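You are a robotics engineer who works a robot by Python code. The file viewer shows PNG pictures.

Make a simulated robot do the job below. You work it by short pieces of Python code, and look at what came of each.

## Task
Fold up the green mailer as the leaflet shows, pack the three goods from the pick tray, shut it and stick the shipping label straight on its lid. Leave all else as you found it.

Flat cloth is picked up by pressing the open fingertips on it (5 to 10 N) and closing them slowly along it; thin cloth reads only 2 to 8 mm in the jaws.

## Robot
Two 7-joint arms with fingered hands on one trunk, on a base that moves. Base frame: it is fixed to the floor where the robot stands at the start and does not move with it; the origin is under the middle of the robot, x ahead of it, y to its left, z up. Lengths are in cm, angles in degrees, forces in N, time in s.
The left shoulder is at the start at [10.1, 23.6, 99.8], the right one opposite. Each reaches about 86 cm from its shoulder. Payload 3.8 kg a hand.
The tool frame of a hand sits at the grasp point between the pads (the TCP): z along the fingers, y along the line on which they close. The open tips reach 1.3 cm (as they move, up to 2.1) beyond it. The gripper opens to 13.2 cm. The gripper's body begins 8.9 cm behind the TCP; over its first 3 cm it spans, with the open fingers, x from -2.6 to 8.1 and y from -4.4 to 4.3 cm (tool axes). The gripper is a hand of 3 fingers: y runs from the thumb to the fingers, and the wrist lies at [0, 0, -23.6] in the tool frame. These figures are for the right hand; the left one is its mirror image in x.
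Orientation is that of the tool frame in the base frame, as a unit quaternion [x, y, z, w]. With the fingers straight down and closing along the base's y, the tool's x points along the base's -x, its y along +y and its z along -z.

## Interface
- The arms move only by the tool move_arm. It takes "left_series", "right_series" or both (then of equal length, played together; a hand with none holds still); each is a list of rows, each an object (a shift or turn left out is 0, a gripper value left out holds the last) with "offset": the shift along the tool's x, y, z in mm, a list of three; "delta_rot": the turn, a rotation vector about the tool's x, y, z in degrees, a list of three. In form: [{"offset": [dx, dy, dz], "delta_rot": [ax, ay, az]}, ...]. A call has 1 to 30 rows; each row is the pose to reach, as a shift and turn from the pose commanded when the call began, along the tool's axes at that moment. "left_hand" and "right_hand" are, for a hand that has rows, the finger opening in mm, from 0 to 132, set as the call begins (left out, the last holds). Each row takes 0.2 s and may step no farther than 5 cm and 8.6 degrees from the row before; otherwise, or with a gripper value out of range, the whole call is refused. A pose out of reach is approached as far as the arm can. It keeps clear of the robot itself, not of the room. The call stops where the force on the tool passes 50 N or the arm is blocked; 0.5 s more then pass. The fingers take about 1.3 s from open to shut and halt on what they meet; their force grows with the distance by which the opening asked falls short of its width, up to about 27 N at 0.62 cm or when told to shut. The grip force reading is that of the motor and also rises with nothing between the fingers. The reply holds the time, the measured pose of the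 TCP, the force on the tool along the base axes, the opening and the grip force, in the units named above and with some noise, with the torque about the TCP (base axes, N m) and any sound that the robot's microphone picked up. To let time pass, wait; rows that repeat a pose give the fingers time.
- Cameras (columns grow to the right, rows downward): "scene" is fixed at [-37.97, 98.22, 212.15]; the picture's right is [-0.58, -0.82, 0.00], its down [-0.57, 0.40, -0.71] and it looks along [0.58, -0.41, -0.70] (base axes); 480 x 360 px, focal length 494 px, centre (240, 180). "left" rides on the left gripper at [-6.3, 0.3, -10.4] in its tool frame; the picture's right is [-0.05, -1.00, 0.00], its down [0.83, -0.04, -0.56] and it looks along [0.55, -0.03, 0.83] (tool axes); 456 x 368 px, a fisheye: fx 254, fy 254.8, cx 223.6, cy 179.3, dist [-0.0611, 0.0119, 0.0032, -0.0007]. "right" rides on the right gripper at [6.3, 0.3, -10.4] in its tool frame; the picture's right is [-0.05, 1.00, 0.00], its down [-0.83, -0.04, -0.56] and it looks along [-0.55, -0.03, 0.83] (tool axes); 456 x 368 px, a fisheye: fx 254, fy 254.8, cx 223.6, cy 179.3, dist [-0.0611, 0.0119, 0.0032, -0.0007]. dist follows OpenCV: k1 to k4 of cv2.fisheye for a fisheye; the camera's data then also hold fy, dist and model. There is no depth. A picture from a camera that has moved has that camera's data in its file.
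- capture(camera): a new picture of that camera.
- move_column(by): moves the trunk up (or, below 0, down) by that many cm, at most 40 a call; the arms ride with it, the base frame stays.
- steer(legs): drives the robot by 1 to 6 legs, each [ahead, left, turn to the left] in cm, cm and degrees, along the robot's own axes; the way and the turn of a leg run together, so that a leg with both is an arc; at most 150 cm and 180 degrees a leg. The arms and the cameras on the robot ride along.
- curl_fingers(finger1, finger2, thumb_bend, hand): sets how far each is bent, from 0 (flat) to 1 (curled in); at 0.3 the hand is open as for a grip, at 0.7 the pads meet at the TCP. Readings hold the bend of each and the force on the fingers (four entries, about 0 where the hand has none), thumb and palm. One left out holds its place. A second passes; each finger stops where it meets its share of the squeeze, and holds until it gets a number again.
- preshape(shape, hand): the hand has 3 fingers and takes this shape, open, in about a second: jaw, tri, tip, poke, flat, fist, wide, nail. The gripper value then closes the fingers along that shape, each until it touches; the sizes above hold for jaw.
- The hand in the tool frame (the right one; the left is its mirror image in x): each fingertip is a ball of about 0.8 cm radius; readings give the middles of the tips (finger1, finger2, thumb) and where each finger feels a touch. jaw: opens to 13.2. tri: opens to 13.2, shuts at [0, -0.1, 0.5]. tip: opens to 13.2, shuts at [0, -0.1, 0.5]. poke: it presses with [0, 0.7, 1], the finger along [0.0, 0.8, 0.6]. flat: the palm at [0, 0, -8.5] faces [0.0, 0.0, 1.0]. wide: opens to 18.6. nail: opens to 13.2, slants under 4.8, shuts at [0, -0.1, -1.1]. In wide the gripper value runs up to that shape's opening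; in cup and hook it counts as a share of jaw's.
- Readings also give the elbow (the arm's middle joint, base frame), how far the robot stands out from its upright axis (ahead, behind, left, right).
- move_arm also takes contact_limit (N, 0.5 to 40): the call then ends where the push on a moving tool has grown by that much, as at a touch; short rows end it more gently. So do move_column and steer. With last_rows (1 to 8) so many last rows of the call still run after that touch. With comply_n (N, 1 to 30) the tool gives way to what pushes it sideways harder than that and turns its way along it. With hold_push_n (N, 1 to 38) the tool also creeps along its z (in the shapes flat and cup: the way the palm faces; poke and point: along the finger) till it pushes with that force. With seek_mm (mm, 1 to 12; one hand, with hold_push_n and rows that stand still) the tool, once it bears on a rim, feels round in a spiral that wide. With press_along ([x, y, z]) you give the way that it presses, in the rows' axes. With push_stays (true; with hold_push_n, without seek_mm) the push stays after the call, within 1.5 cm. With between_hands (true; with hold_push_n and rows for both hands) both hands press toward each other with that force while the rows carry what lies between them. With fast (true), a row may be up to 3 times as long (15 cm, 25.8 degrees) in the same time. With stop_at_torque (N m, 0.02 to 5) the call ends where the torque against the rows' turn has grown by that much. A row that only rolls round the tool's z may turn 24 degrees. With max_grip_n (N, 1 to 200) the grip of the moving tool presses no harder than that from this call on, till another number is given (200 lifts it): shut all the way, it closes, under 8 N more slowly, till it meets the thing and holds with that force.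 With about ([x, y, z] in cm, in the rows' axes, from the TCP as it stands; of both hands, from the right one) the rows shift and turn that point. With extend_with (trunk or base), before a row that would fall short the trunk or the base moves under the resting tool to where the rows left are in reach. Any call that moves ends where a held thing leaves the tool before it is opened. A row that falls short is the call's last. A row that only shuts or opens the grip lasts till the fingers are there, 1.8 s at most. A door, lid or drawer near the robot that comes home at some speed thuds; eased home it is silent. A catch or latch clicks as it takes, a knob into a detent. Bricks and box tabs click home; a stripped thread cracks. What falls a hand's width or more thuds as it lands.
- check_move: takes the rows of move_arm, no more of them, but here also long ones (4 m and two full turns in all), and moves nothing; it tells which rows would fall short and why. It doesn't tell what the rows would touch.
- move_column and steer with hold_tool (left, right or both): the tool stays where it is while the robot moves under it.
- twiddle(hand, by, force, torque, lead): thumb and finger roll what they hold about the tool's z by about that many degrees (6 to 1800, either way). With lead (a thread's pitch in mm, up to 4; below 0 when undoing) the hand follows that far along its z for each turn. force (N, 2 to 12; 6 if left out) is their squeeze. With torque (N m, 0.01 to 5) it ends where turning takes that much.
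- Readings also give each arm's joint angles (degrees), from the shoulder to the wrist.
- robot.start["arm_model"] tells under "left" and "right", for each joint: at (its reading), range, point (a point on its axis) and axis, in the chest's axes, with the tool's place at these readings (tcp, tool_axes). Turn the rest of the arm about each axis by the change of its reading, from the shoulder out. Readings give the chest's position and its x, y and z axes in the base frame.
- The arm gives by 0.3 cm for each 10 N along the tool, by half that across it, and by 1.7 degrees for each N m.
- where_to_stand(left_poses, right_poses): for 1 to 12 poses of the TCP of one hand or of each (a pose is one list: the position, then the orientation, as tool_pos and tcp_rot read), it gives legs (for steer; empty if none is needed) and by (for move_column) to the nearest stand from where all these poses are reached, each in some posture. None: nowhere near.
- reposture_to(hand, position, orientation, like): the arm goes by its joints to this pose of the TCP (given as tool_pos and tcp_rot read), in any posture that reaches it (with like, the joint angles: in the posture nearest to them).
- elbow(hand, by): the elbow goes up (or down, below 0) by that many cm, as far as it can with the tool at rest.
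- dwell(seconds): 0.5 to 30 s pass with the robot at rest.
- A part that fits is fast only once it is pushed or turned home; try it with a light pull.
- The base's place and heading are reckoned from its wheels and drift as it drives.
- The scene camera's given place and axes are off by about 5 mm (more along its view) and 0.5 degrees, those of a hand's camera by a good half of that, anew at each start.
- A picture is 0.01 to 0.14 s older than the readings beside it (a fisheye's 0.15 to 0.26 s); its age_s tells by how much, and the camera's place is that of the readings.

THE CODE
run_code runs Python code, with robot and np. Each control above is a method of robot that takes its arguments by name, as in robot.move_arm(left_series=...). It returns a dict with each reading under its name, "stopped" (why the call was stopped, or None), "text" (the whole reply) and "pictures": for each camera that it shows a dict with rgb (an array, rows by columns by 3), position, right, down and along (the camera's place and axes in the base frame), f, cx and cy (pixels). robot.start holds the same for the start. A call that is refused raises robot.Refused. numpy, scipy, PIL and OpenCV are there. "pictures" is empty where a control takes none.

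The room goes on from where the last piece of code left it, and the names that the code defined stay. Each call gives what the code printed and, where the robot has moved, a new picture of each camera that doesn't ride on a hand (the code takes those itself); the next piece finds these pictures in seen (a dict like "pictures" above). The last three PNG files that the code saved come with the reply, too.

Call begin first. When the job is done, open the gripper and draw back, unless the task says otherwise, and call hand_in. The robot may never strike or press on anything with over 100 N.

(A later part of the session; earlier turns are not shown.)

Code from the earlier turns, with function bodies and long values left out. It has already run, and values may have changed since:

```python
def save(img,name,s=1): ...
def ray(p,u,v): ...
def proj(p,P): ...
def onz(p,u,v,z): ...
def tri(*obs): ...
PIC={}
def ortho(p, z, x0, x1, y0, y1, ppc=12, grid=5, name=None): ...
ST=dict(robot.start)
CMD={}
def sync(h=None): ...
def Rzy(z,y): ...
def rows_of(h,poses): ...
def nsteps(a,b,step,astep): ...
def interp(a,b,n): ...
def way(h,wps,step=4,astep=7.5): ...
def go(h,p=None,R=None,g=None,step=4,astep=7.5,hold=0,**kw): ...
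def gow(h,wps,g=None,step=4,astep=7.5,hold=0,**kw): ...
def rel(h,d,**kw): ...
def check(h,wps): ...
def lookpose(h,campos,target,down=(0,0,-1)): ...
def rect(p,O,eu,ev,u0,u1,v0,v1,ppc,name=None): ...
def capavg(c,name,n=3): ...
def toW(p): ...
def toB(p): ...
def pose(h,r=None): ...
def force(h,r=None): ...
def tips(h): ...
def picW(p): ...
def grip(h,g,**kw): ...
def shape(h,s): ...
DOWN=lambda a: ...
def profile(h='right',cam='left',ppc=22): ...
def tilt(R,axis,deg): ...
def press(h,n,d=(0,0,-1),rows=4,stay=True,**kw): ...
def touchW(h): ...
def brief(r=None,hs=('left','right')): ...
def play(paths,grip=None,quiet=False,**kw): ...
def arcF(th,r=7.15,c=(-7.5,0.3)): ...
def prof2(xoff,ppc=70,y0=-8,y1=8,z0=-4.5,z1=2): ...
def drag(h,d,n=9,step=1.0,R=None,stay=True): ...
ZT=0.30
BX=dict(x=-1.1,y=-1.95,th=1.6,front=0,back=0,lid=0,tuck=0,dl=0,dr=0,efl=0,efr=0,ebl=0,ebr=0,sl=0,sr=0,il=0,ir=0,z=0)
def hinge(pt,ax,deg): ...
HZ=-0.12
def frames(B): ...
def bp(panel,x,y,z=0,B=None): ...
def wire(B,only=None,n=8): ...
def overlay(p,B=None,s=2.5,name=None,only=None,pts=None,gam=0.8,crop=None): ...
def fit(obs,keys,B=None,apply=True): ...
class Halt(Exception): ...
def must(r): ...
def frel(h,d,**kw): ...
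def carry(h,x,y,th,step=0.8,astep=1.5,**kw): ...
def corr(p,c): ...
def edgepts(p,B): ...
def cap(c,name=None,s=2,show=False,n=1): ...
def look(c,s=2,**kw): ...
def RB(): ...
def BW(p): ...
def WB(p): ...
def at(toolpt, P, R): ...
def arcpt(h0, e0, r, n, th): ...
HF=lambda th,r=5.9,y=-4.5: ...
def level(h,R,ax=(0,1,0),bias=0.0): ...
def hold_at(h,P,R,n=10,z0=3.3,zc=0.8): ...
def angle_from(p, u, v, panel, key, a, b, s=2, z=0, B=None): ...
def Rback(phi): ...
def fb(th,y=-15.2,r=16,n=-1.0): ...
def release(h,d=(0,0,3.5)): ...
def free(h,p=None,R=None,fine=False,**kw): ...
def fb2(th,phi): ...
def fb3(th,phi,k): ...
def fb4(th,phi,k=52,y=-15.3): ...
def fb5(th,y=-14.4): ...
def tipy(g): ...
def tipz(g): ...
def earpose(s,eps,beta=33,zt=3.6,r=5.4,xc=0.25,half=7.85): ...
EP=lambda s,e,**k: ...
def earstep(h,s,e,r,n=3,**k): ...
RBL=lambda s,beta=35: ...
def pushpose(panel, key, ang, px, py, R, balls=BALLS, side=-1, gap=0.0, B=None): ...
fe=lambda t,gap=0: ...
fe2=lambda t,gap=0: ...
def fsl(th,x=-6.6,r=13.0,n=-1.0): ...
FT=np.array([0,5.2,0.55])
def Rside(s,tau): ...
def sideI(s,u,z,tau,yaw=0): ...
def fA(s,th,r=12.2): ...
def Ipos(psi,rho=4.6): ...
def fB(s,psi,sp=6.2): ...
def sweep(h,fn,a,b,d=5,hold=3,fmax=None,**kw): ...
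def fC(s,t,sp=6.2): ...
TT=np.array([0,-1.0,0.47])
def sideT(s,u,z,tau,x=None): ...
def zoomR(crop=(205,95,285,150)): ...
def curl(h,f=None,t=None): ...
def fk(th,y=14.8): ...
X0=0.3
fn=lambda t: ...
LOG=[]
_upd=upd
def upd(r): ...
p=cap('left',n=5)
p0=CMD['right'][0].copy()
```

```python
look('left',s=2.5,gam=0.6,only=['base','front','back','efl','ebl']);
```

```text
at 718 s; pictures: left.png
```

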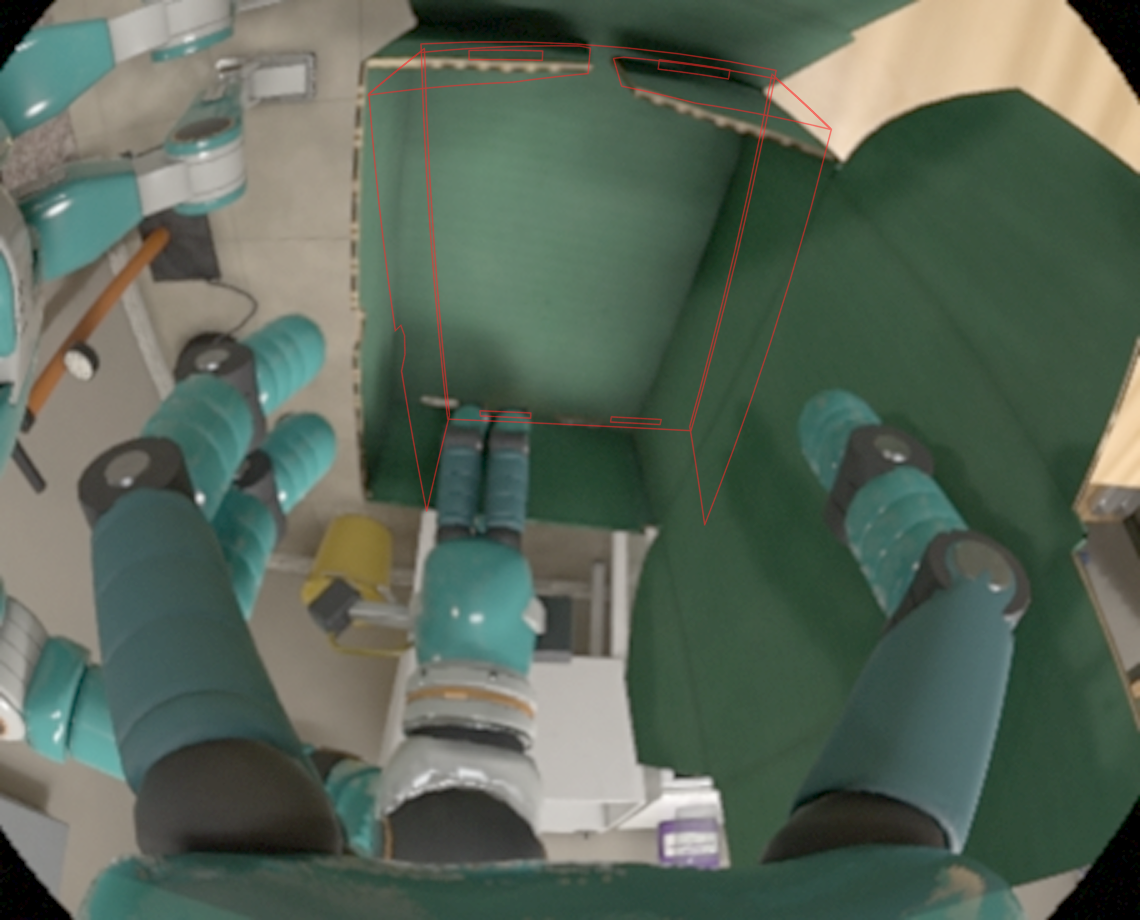

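```python
frel('left',[0,6,6])
grip('right',0,n=5,max_grip_n=20); sync('right')
must(go('right',CMD['right'][0]+[9.5,3,0.1],step=0.8,hold=2))
BX.update(x=-7,y=-13,th=2,sr=90,ir=180,back=82)
free('left',*at((0,0,0),(-4,10,21),tilt(DOWN(180),(1,0,0),-15)),hold=2)
look('left',s=2.5,gam=0.6,only=['base','front','back','efl','ebl']);look('right',gam=0.6,only=['base','front','back','efl','ebl']);
```

```text
R p [-18.32 -26.98   2.57] z [-0. -0. -1.] y [-0.05  1.   -0.  ] F [-0.1 -0.  -0.3] w 0.96 ff [8.2, 7.2, 15.7, 0.0] T [array([-19.54, -26.27,   2.14]), array([-17.19, -26.56,   2.18]), array([-18.2 , -27.37,   2.29])]
R p [ -8.79 -23.98   2.63] z [-0. -0. -1.] y [-0.05  1.   -0.  ] F [-0.4  0.  -0.1] w 0.98 ff [7.4, 8.6, 16.0, 0.1] T [array([ -9.97, -23.38,   2.28]), array([ -7.73, -23.55,   2.22]), array([ -8.65, -24.41,   2.37])]
at 724 s; pictures: scene, left.png, right.png
```

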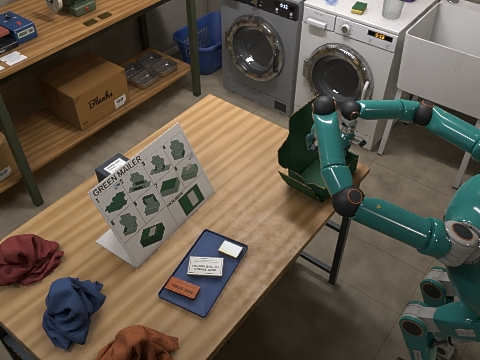

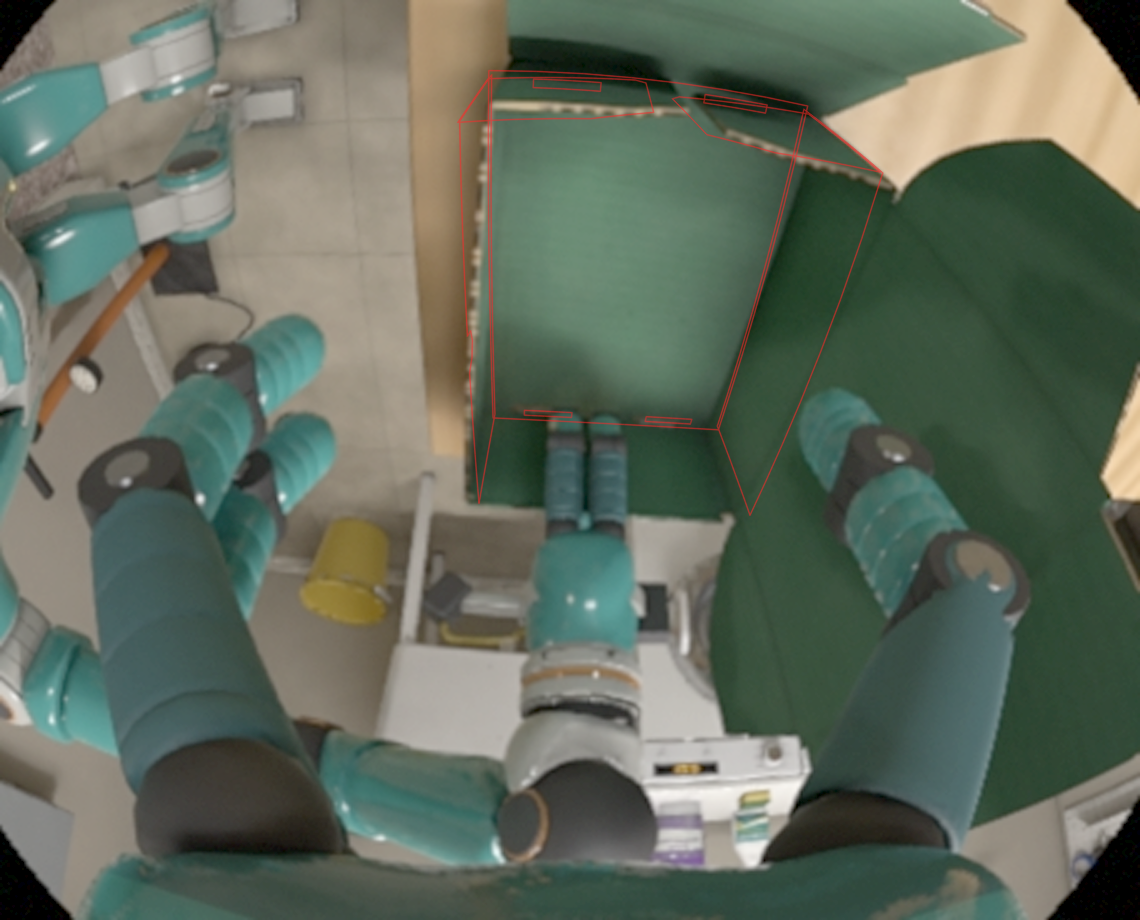

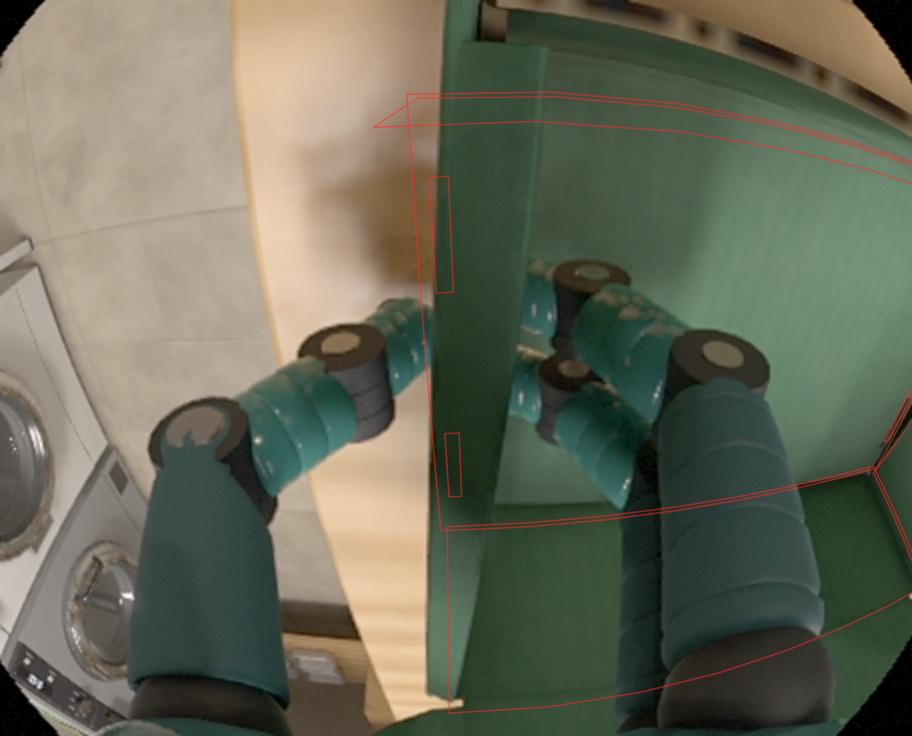

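```python
fit([(PIC['left'],2.5,[(('front',-14.97,11.2),(491,108)),(('back',15.1,11.2),(893,189)),(('base',7.62,11.45),(822,119)),(('efl',-13.2,18.35),(688,113)),(('ebl',13.2,18.35),(724,134)),(('back',15.1,-11.2),(730,516)),(('front',-14.97,-11.2),(472,500))]),
     (PIC['right'],2,[(('back',15.1,-11.2),(447,699)),(('back',15.1,11.2),(910,594))])],['x','y','th','front','back','efl','ebl'])
overlay(PIC['left'],gam=0.6,s=2.5,only=['base','efl','ebl','front','back'],name='a.png')
print(WB(pose('right')[0]))
RS=tilt(tilt(DOWN(270),(1,0,0),-48),(0,0,1),14); print(RS.as_matrix())
check('left',[at((0,0,0),(0,4,22),tilt(DOWN(225),(1,0,0),-30)),at((0,0,0),(3.8,-7,15),RS),at((0,0,0),(3.8,-11.2,9),RS)]);
```

```text
{'x': -6.79, 'y': -12.74, 'th': -2.03, 'front': 89.43, 'back': 84.75, 'efl': 88.1, 'ebl': 91.37} res px [ 1.2 -2.4  0.  -2.2  0.9 -1.5 -1.8 -0.4 -0.8 -0.2  1.6  0.7  0.1 -2.3 -4.5  3.9  1.8  0.7]
[ -1.62 -11.3    2.65]
[[ 0.97  0.16  0.18]
 [ 0.24 -0.65 -0.72]
 [ 0.    0.74 -0.67]]
left hand would fall short: row 2, 3 (row 2: the arm would meet the other arm; short by 5.1 cm and 22.0 degrees; another posture of the arm reaches the last pose; with extend_with the robot looks for a place from which the rows are in reach)
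left fingertips at the last pose, as now bent (base frame): [[63.0, -20.6, 93.0], [65.1, -19.5, 93.0], [60.3, -13.1, 84.4]]
at 724 s; pictures: scene, a.png
```

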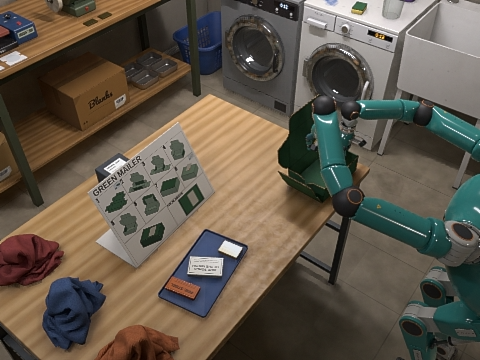

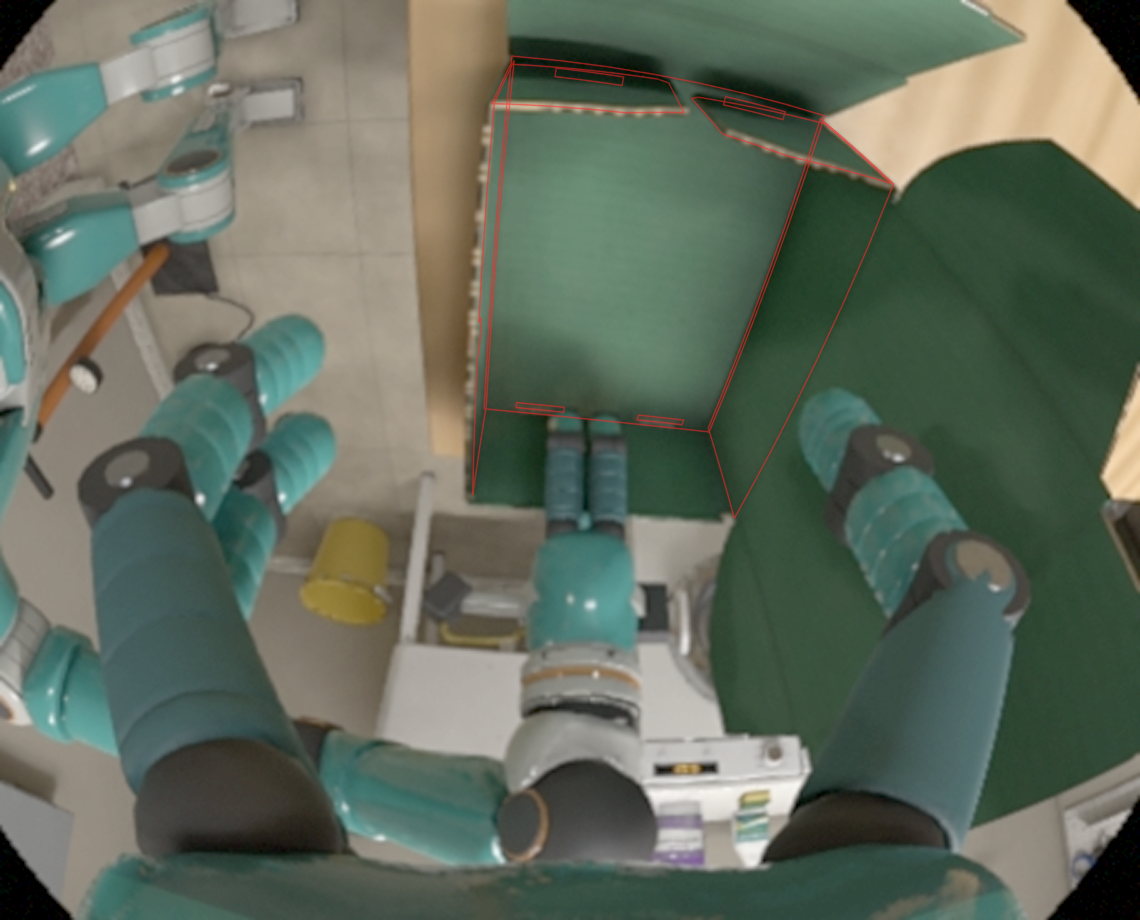

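```python
grip('right',70,n=5,max_grip_n=200); sync('right')
frel('right',[0,0,9],step=1.5)
free('right',*at((0,0,0),(-1,-19,14),Rside(-1,30)))
free('right',*at((0,0,0),(-0.5,-19,9),Rside(-1,65)),g=18,hold=6); print(ST['right_fingertips'])
free('left',*at((0,0,0),(-3,4,19),tilt(DOWN(180),(1,0,0),-15)),g=100,hold=2)
look('left',s=2.5,gam=0.6,B={**BX,'sr':80,'ir':150});look('right',gam=0.6,B={**BX,'sr':80,'ir':150});
```

```text
R p [ -8.79 -23.98   2.66] z [-0. -0. -1.] y [-0.05  1.   -0.  ] F [ 0.2 -0.   0. ] w 7.08 ff [0.4, 0.0, 0.0, 0.0] T [array([-10.34, -20.17,   1.8 ]), None, None]
[[1.14, 1.71, 0.64], [-1.17, 1.64, 0.48], [0.01, -1.8, 0.42]]
at 734 s; pictures: scene, left.png, right.png
```

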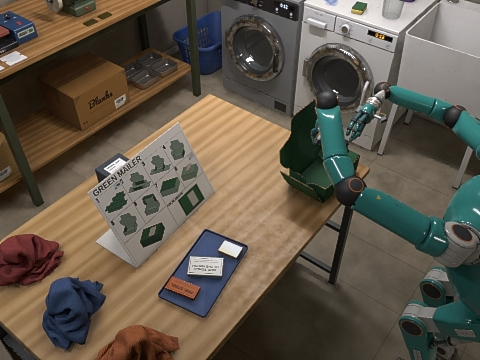

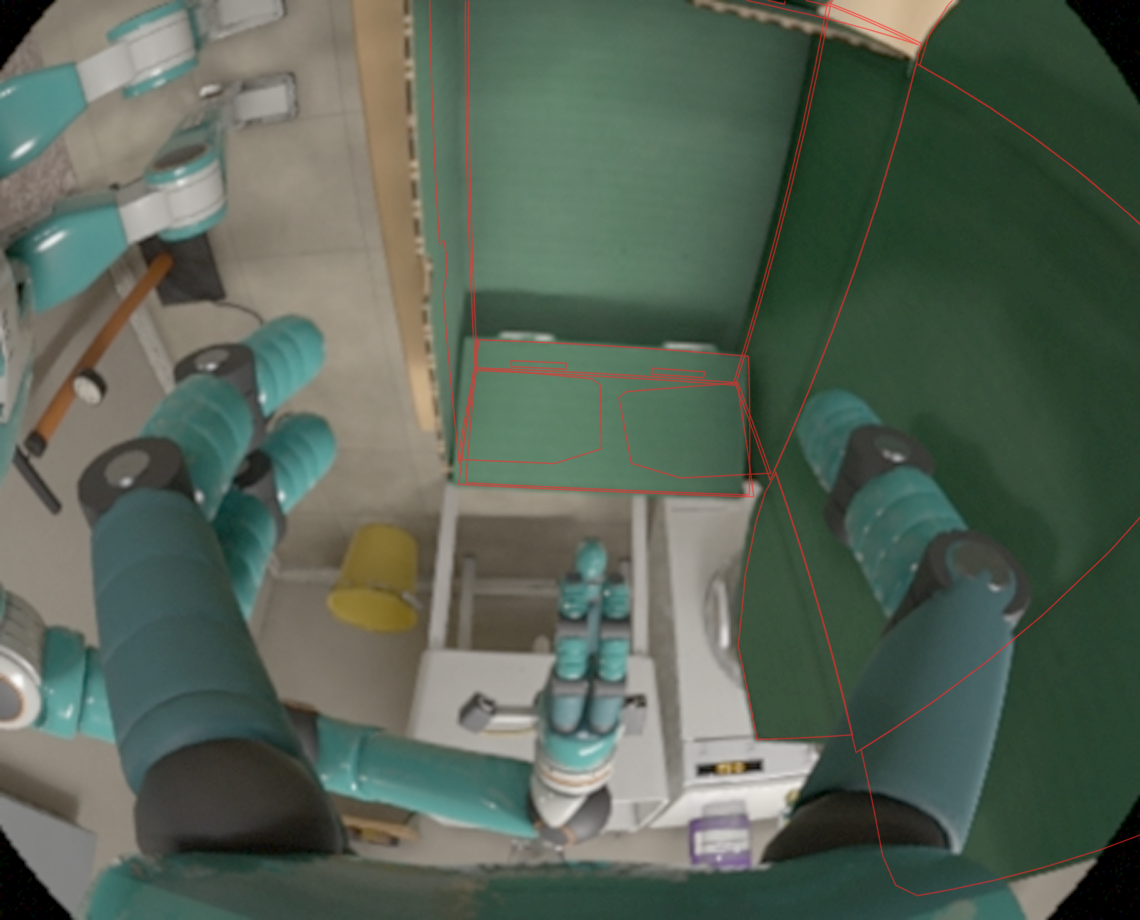

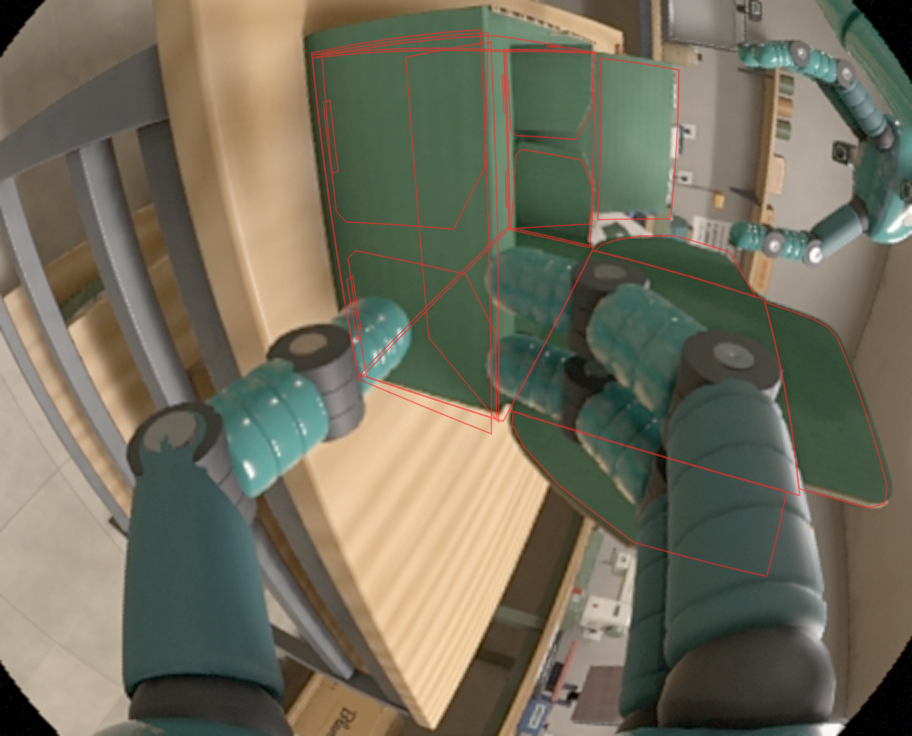

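```python
import inspect
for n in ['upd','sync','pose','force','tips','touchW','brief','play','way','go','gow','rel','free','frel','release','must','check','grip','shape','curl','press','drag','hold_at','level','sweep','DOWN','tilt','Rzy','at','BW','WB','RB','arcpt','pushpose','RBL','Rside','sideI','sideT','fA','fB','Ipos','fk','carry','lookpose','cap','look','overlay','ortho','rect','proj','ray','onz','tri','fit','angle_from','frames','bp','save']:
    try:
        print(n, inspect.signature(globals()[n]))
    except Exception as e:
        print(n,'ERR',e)
print(BX)
for h in ['left','right']:
    print(h, pose(h))
```

```text
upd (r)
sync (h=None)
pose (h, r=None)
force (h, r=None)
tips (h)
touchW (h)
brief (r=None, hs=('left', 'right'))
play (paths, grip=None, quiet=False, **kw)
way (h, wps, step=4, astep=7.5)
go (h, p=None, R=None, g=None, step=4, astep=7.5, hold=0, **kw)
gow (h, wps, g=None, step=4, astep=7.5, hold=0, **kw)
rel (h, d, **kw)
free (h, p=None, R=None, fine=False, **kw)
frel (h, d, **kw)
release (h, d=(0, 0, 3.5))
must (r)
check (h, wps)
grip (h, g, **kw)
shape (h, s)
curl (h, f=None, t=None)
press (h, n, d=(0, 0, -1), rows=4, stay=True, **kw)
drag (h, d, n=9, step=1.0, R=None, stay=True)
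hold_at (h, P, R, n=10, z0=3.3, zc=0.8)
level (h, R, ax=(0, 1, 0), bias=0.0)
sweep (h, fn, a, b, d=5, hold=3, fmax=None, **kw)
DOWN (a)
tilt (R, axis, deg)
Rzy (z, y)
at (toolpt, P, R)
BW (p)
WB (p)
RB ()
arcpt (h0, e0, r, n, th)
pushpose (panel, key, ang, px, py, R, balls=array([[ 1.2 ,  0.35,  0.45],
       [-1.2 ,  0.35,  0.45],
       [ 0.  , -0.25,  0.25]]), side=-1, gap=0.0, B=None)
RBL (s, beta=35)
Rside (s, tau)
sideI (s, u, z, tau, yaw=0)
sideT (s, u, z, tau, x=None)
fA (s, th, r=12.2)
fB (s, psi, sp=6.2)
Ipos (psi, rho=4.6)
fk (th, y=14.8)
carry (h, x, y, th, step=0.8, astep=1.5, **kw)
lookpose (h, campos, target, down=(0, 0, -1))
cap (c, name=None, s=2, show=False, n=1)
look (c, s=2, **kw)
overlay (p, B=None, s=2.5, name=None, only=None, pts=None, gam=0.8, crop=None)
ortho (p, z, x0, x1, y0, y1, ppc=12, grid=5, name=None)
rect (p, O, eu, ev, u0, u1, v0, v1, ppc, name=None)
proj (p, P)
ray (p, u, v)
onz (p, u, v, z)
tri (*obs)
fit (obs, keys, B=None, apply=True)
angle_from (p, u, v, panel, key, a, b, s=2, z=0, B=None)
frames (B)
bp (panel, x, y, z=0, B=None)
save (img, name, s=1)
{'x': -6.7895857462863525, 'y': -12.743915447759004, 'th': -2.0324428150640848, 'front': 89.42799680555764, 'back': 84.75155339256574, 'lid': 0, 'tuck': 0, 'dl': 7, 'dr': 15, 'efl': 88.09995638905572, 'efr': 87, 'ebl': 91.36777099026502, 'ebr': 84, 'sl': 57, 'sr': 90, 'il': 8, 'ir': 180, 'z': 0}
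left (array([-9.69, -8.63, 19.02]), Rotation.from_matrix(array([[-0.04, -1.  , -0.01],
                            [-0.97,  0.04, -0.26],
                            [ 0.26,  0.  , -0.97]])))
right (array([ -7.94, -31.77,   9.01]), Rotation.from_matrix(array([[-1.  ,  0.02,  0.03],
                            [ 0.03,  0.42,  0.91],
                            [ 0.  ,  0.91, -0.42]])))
at 734 s; pictures: none, as the robot has not moved
```

```python
import dis
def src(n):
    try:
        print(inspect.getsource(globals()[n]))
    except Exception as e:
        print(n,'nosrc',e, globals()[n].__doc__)
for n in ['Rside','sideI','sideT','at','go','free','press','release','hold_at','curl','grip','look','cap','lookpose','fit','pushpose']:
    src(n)
print(X0)
print(Rside(-1,65).as_matrix(), Rside(-1,0).as_matrix(), Rside(1,0).as_matrix(), RB().as_matrix())
print(ST.keys())
print({k:v for k,v in ST.get('r',{}).items() if k not in('pictures','text')} if 'r' in ST else ST)
```

```text
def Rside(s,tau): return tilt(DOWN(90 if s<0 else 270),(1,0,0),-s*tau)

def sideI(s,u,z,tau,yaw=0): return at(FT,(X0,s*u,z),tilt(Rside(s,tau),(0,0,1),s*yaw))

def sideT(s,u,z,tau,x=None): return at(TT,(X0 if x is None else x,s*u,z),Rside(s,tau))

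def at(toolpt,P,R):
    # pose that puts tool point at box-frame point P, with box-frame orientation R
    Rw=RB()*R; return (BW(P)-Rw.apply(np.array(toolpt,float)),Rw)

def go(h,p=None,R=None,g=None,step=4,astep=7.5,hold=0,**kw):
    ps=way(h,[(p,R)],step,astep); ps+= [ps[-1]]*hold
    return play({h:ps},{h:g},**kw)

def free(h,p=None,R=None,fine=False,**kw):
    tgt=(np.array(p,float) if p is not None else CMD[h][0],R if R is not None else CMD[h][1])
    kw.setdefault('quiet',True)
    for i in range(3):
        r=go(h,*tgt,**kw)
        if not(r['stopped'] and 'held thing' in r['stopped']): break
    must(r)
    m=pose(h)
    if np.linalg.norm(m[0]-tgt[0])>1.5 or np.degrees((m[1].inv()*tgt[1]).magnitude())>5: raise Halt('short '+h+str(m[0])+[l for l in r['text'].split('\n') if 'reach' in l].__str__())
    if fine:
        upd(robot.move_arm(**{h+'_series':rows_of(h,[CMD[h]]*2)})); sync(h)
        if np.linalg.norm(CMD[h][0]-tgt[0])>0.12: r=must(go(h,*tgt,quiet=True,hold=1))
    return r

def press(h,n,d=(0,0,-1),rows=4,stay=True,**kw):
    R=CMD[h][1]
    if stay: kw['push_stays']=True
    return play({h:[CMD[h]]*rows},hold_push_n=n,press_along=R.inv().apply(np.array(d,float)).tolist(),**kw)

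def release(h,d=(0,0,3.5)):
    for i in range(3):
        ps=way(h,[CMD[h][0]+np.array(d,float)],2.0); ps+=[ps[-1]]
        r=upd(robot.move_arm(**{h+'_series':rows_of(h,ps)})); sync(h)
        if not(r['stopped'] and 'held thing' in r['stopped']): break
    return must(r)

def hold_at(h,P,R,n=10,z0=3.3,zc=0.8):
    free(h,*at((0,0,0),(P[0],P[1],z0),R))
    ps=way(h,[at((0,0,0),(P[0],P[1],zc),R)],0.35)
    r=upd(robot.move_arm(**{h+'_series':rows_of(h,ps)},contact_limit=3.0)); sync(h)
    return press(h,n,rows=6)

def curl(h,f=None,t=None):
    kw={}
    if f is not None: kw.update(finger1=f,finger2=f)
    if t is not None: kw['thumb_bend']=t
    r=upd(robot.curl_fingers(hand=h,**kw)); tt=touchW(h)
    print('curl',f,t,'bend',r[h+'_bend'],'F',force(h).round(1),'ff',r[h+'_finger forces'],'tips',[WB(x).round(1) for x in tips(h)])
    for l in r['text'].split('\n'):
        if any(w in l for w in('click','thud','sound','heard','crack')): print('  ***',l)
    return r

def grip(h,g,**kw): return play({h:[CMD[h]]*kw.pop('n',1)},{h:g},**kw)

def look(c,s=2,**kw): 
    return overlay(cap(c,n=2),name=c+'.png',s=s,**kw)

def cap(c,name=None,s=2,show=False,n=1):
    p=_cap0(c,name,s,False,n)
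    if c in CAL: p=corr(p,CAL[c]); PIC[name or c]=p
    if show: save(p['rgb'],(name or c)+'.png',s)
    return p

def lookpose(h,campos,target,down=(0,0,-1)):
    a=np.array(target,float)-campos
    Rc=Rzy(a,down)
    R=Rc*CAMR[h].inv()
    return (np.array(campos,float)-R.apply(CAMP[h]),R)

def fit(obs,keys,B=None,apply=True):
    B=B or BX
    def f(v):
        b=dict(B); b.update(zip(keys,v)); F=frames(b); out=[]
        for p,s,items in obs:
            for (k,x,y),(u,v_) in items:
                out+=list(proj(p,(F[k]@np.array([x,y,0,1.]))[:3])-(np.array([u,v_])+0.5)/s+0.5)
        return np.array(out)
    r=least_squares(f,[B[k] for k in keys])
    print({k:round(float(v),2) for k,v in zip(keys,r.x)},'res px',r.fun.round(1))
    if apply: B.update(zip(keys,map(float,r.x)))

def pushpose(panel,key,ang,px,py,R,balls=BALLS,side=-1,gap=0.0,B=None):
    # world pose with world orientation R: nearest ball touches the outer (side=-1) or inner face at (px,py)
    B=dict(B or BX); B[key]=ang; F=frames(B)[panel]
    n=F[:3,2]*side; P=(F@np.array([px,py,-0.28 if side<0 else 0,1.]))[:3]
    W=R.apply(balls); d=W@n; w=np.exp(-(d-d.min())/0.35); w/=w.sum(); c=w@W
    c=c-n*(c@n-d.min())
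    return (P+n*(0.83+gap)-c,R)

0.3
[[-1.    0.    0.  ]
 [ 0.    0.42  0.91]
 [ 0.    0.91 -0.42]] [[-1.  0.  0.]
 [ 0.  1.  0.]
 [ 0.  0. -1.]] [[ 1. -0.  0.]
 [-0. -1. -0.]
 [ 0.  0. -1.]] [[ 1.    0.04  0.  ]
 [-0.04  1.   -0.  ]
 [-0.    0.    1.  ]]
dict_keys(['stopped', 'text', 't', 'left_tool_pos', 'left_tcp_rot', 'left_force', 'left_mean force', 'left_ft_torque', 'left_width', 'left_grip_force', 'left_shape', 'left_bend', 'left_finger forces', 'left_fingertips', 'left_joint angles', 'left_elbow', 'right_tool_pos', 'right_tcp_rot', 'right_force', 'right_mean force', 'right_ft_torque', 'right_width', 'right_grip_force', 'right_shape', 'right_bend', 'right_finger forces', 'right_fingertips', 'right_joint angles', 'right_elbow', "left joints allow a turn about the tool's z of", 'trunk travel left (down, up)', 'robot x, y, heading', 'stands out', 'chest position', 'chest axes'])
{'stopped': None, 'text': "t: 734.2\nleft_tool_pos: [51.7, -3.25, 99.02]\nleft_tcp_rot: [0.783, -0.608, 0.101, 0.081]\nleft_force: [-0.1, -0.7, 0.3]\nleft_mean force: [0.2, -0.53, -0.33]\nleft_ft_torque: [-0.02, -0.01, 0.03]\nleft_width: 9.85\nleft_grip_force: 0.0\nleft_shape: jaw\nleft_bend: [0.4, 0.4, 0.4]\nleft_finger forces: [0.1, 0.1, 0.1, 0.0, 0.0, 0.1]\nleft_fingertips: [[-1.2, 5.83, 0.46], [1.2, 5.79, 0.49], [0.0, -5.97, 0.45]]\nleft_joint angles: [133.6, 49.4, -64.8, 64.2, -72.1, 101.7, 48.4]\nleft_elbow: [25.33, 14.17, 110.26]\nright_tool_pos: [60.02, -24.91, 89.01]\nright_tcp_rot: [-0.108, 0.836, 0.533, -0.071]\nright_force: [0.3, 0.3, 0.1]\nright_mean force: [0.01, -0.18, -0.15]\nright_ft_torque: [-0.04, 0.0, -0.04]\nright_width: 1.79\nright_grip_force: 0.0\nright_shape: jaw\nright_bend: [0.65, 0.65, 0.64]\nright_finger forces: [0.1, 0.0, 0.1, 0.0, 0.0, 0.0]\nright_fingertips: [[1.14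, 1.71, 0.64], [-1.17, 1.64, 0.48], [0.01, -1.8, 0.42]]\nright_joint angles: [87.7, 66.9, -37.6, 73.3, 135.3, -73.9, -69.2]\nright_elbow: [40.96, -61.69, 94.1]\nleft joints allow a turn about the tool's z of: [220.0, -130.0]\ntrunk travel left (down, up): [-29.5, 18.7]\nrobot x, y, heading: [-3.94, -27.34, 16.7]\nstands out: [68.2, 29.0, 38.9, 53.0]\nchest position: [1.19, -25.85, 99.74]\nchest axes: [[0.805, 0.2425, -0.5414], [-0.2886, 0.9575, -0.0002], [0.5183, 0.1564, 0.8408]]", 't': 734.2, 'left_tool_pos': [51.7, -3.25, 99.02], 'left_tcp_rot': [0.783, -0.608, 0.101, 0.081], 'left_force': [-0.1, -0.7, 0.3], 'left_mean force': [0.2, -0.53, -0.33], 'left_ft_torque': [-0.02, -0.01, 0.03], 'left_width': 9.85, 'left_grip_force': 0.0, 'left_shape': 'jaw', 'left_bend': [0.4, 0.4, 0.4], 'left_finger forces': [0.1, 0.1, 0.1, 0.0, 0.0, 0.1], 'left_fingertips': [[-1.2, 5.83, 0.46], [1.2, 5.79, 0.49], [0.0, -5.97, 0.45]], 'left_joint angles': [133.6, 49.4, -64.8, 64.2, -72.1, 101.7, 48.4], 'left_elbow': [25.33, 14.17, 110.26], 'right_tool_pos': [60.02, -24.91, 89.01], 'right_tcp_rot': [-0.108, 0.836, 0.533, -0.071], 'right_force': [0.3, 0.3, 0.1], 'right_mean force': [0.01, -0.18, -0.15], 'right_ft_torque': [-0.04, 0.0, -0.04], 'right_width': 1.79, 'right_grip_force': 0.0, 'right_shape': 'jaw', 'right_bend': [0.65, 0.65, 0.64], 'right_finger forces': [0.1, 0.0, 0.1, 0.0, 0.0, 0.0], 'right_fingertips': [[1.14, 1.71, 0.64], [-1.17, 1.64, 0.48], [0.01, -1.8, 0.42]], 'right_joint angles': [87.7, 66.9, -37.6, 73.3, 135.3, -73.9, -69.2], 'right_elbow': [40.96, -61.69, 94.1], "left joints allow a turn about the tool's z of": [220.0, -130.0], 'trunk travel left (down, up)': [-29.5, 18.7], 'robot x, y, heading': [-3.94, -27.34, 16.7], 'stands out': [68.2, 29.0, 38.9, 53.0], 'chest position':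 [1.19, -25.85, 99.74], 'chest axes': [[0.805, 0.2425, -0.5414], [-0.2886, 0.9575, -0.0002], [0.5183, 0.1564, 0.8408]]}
at 734 s; pictures: none, as the robot has not moved
```

```python
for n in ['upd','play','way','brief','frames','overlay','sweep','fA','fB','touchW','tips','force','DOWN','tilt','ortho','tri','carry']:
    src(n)
print(FT,TT)
p=cap('scene',n=2); save(p['rgb'],'scene.png',2)
look('left',2); look('right',2)
```

```text
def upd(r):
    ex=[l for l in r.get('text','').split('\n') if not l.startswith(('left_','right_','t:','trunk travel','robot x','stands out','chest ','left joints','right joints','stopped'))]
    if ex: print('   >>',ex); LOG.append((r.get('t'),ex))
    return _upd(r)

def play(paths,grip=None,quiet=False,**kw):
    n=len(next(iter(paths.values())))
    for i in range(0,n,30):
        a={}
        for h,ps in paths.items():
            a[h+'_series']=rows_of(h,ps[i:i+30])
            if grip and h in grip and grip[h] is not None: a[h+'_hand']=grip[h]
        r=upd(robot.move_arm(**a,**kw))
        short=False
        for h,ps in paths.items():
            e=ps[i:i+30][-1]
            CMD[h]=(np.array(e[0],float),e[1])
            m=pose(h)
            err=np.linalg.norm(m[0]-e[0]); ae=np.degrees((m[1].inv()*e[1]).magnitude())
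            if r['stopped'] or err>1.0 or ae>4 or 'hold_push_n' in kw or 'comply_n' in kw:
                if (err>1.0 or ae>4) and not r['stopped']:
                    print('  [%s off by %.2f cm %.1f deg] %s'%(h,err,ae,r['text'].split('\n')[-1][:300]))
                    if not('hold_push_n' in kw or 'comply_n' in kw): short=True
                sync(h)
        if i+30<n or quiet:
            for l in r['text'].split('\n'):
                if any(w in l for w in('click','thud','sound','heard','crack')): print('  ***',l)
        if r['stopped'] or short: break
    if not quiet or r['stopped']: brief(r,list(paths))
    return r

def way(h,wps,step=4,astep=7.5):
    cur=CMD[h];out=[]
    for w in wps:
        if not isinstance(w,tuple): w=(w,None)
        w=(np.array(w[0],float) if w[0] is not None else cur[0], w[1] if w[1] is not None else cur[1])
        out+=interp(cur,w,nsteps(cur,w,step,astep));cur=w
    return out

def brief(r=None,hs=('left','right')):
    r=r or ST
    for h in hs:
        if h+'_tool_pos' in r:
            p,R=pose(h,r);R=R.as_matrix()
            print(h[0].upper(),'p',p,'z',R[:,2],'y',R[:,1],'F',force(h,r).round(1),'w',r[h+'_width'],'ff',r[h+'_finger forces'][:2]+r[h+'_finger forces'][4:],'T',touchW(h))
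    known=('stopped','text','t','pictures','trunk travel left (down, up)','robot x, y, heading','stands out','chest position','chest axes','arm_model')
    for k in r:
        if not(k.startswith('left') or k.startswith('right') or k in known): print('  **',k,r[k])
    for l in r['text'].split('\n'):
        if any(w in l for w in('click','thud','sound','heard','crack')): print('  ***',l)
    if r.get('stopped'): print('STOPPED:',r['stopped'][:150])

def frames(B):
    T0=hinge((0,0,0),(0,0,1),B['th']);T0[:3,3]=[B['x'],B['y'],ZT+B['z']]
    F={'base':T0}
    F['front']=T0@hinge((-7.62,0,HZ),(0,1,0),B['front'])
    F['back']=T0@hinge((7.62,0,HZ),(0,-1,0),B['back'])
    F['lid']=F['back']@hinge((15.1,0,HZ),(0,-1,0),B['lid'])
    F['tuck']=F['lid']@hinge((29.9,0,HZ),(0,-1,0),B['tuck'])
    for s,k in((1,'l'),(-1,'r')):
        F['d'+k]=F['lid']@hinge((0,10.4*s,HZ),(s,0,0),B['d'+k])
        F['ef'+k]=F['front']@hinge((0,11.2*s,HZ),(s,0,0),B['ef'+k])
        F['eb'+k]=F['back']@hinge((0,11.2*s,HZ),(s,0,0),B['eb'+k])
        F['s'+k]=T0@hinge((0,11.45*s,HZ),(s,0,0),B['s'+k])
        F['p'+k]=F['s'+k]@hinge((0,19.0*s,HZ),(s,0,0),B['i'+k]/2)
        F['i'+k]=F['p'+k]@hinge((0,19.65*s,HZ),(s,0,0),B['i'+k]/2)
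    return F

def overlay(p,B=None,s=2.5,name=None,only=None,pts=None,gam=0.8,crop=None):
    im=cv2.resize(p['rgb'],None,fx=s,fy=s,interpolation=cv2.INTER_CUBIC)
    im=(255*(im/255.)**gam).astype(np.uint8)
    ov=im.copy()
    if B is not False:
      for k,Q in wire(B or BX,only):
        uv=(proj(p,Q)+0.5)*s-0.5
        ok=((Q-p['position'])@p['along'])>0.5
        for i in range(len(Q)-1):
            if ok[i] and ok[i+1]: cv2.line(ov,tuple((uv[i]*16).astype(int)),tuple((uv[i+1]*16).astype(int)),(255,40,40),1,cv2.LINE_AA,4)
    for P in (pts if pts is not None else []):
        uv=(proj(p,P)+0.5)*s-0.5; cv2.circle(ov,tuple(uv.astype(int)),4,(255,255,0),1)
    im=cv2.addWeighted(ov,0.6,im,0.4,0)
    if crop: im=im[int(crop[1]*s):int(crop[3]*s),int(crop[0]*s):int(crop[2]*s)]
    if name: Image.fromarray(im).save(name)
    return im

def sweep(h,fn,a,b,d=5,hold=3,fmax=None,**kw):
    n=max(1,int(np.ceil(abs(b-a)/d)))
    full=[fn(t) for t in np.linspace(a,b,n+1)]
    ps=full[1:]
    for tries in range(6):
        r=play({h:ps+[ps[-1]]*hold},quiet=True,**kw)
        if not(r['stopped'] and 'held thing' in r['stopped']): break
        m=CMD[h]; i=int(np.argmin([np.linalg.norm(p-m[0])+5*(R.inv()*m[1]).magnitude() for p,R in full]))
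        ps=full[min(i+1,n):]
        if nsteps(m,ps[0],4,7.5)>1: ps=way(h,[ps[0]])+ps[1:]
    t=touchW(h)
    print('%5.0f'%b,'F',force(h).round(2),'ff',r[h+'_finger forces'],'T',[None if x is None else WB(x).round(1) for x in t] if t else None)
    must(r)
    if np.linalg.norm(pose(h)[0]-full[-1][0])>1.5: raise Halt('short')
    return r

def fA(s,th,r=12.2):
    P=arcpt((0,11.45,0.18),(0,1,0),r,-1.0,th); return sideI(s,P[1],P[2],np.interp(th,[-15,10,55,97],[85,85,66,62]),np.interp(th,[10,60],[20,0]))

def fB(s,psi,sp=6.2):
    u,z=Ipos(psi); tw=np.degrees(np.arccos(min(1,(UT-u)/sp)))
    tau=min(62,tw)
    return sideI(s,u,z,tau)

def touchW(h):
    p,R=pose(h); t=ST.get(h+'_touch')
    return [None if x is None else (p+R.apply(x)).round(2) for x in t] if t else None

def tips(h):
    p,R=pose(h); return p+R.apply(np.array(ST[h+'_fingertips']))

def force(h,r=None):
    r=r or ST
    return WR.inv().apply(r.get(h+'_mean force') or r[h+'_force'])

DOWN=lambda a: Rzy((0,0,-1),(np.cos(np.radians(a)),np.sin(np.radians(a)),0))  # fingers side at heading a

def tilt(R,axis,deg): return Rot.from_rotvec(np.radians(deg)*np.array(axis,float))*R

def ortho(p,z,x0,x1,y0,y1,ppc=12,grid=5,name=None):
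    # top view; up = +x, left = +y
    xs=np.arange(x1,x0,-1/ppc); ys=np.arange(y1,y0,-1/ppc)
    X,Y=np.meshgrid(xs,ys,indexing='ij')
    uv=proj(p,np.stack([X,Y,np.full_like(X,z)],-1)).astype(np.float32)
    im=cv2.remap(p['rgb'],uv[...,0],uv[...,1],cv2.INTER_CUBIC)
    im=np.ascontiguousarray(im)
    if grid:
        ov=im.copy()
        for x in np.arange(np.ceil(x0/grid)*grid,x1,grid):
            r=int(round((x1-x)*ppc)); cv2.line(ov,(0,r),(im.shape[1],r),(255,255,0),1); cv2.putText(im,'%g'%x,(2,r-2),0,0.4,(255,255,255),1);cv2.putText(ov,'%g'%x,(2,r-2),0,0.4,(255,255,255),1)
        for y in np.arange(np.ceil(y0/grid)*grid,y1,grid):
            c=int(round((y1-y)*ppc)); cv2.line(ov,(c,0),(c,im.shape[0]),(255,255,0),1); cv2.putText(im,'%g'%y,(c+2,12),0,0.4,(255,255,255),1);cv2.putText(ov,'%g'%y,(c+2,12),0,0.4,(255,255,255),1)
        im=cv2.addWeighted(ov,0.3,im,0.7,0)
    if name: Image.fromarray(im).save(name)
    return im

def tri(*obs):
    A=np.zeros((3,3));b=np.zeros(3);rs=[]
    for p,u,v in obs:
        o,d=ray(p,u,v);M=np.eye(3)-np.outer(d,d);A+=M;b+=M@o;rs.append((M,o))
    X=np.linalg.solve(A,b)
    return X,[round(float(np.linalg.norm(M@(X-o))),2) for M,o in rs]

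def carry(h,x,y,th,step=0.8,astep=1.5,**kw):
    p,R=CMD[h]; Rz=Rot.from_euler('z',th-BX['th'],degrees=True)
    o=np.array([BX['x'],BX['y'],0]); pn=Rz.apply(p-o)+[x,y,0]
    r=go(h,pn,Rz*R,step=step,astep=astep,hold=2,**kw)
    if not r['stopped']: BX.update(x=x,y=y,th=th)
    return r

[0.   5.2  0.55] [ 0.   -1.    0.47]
at 734 s; pictures: scene.png, left.png, right.png
```

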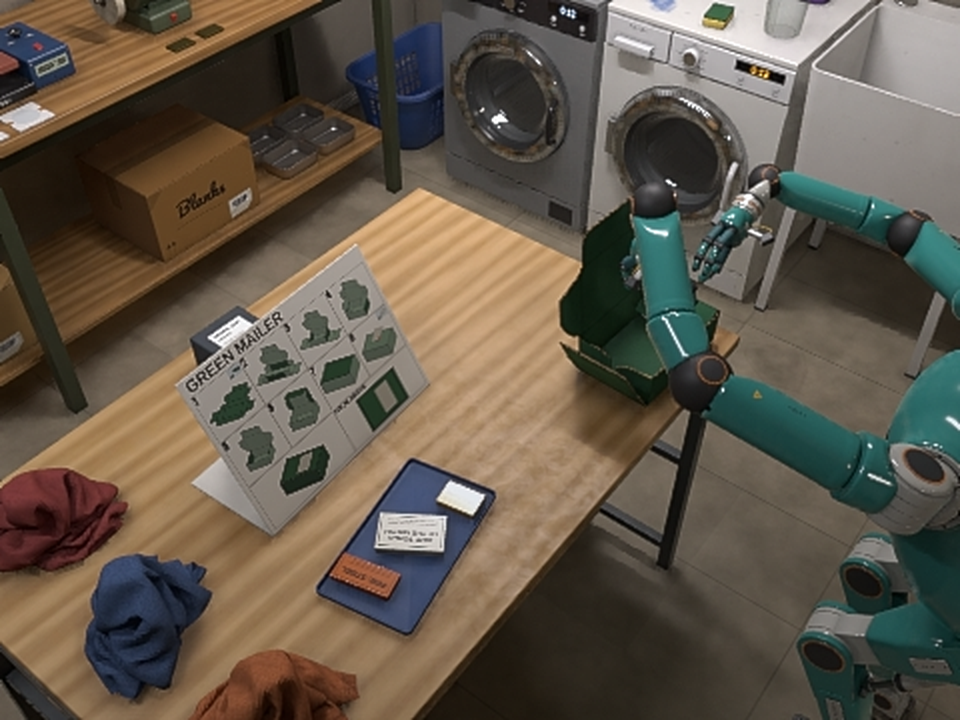

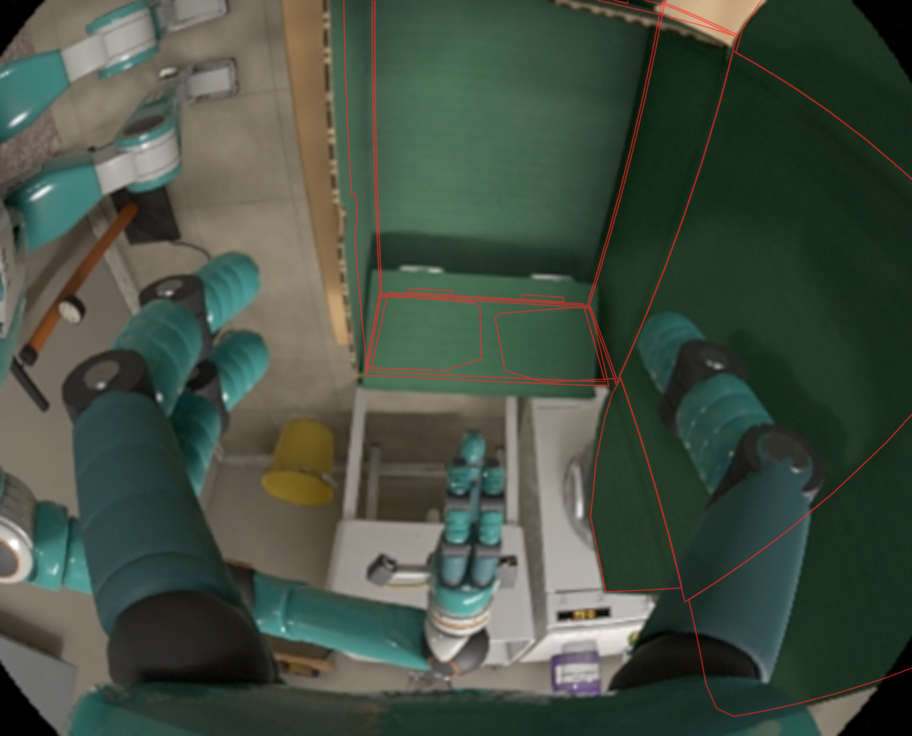

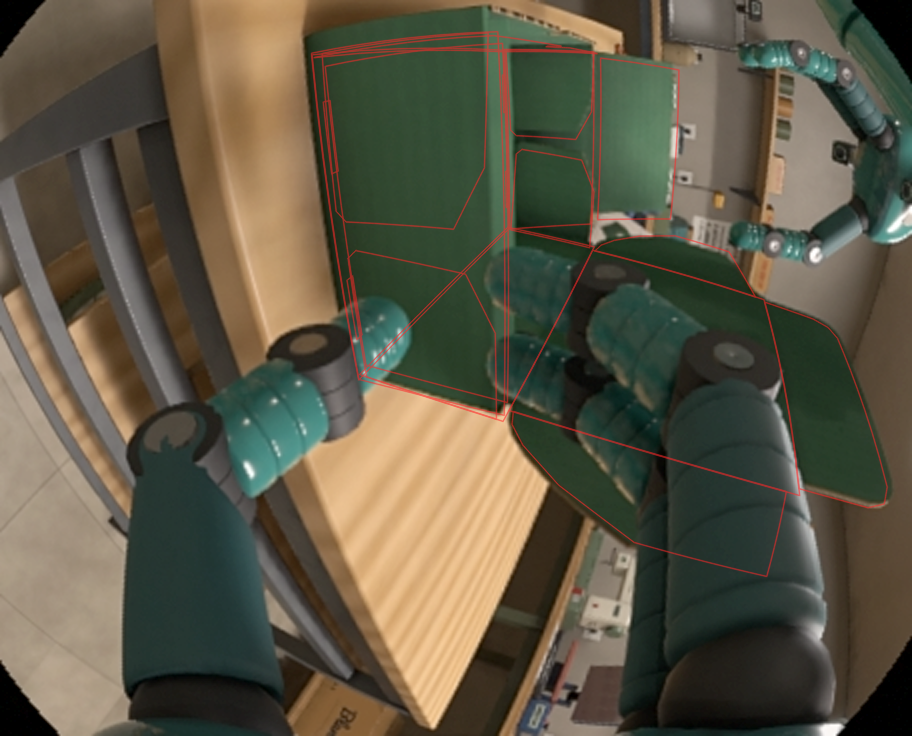

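```python
pr=PIC['right']; pl=PIC['left']
im=overlay(pr,B=False,s=4,name='a.png',crop=(130,0,330,220),gam=0.6)
im=overlay(pl,B=False,s=4,name='b.png',crop=(150,0,380,220),gam=0.55)
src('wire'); print(ZT,HZ); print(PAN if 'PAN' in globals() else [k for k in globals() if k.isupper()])
```

```text
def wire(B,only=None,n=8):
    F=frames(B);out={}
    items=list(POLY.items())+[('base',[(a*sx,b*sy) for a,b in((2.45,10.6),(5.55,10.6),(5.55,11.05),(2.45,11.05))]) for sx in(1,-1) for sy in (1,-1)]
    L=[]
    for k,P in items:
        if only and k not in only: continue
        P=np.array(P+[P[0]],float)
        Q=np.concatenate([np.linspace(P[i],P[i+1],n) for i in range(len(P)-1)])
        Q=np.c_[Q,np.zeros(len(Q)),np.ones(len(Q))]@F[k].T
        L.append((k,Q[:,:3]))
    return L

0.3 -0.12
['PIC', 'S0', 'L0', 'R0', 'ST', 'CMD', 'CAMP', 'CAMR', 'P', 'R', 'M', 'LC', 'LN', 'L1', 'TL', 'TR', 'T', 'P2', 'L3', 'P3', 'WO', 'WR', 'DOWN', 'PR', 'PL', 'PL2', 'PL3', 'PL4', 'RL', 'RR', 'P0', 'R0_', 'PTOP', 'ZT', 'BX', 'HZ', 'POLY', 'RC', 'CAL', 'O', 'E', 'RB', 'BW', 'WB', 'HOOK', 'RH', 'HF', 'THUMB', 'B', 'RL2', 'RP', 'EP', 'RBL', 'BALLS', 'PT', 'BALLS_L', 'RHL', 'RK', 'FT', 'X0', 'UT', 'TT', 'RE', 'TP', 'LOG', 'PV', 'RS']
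at 734 s; pictures: a.png, b.png
```

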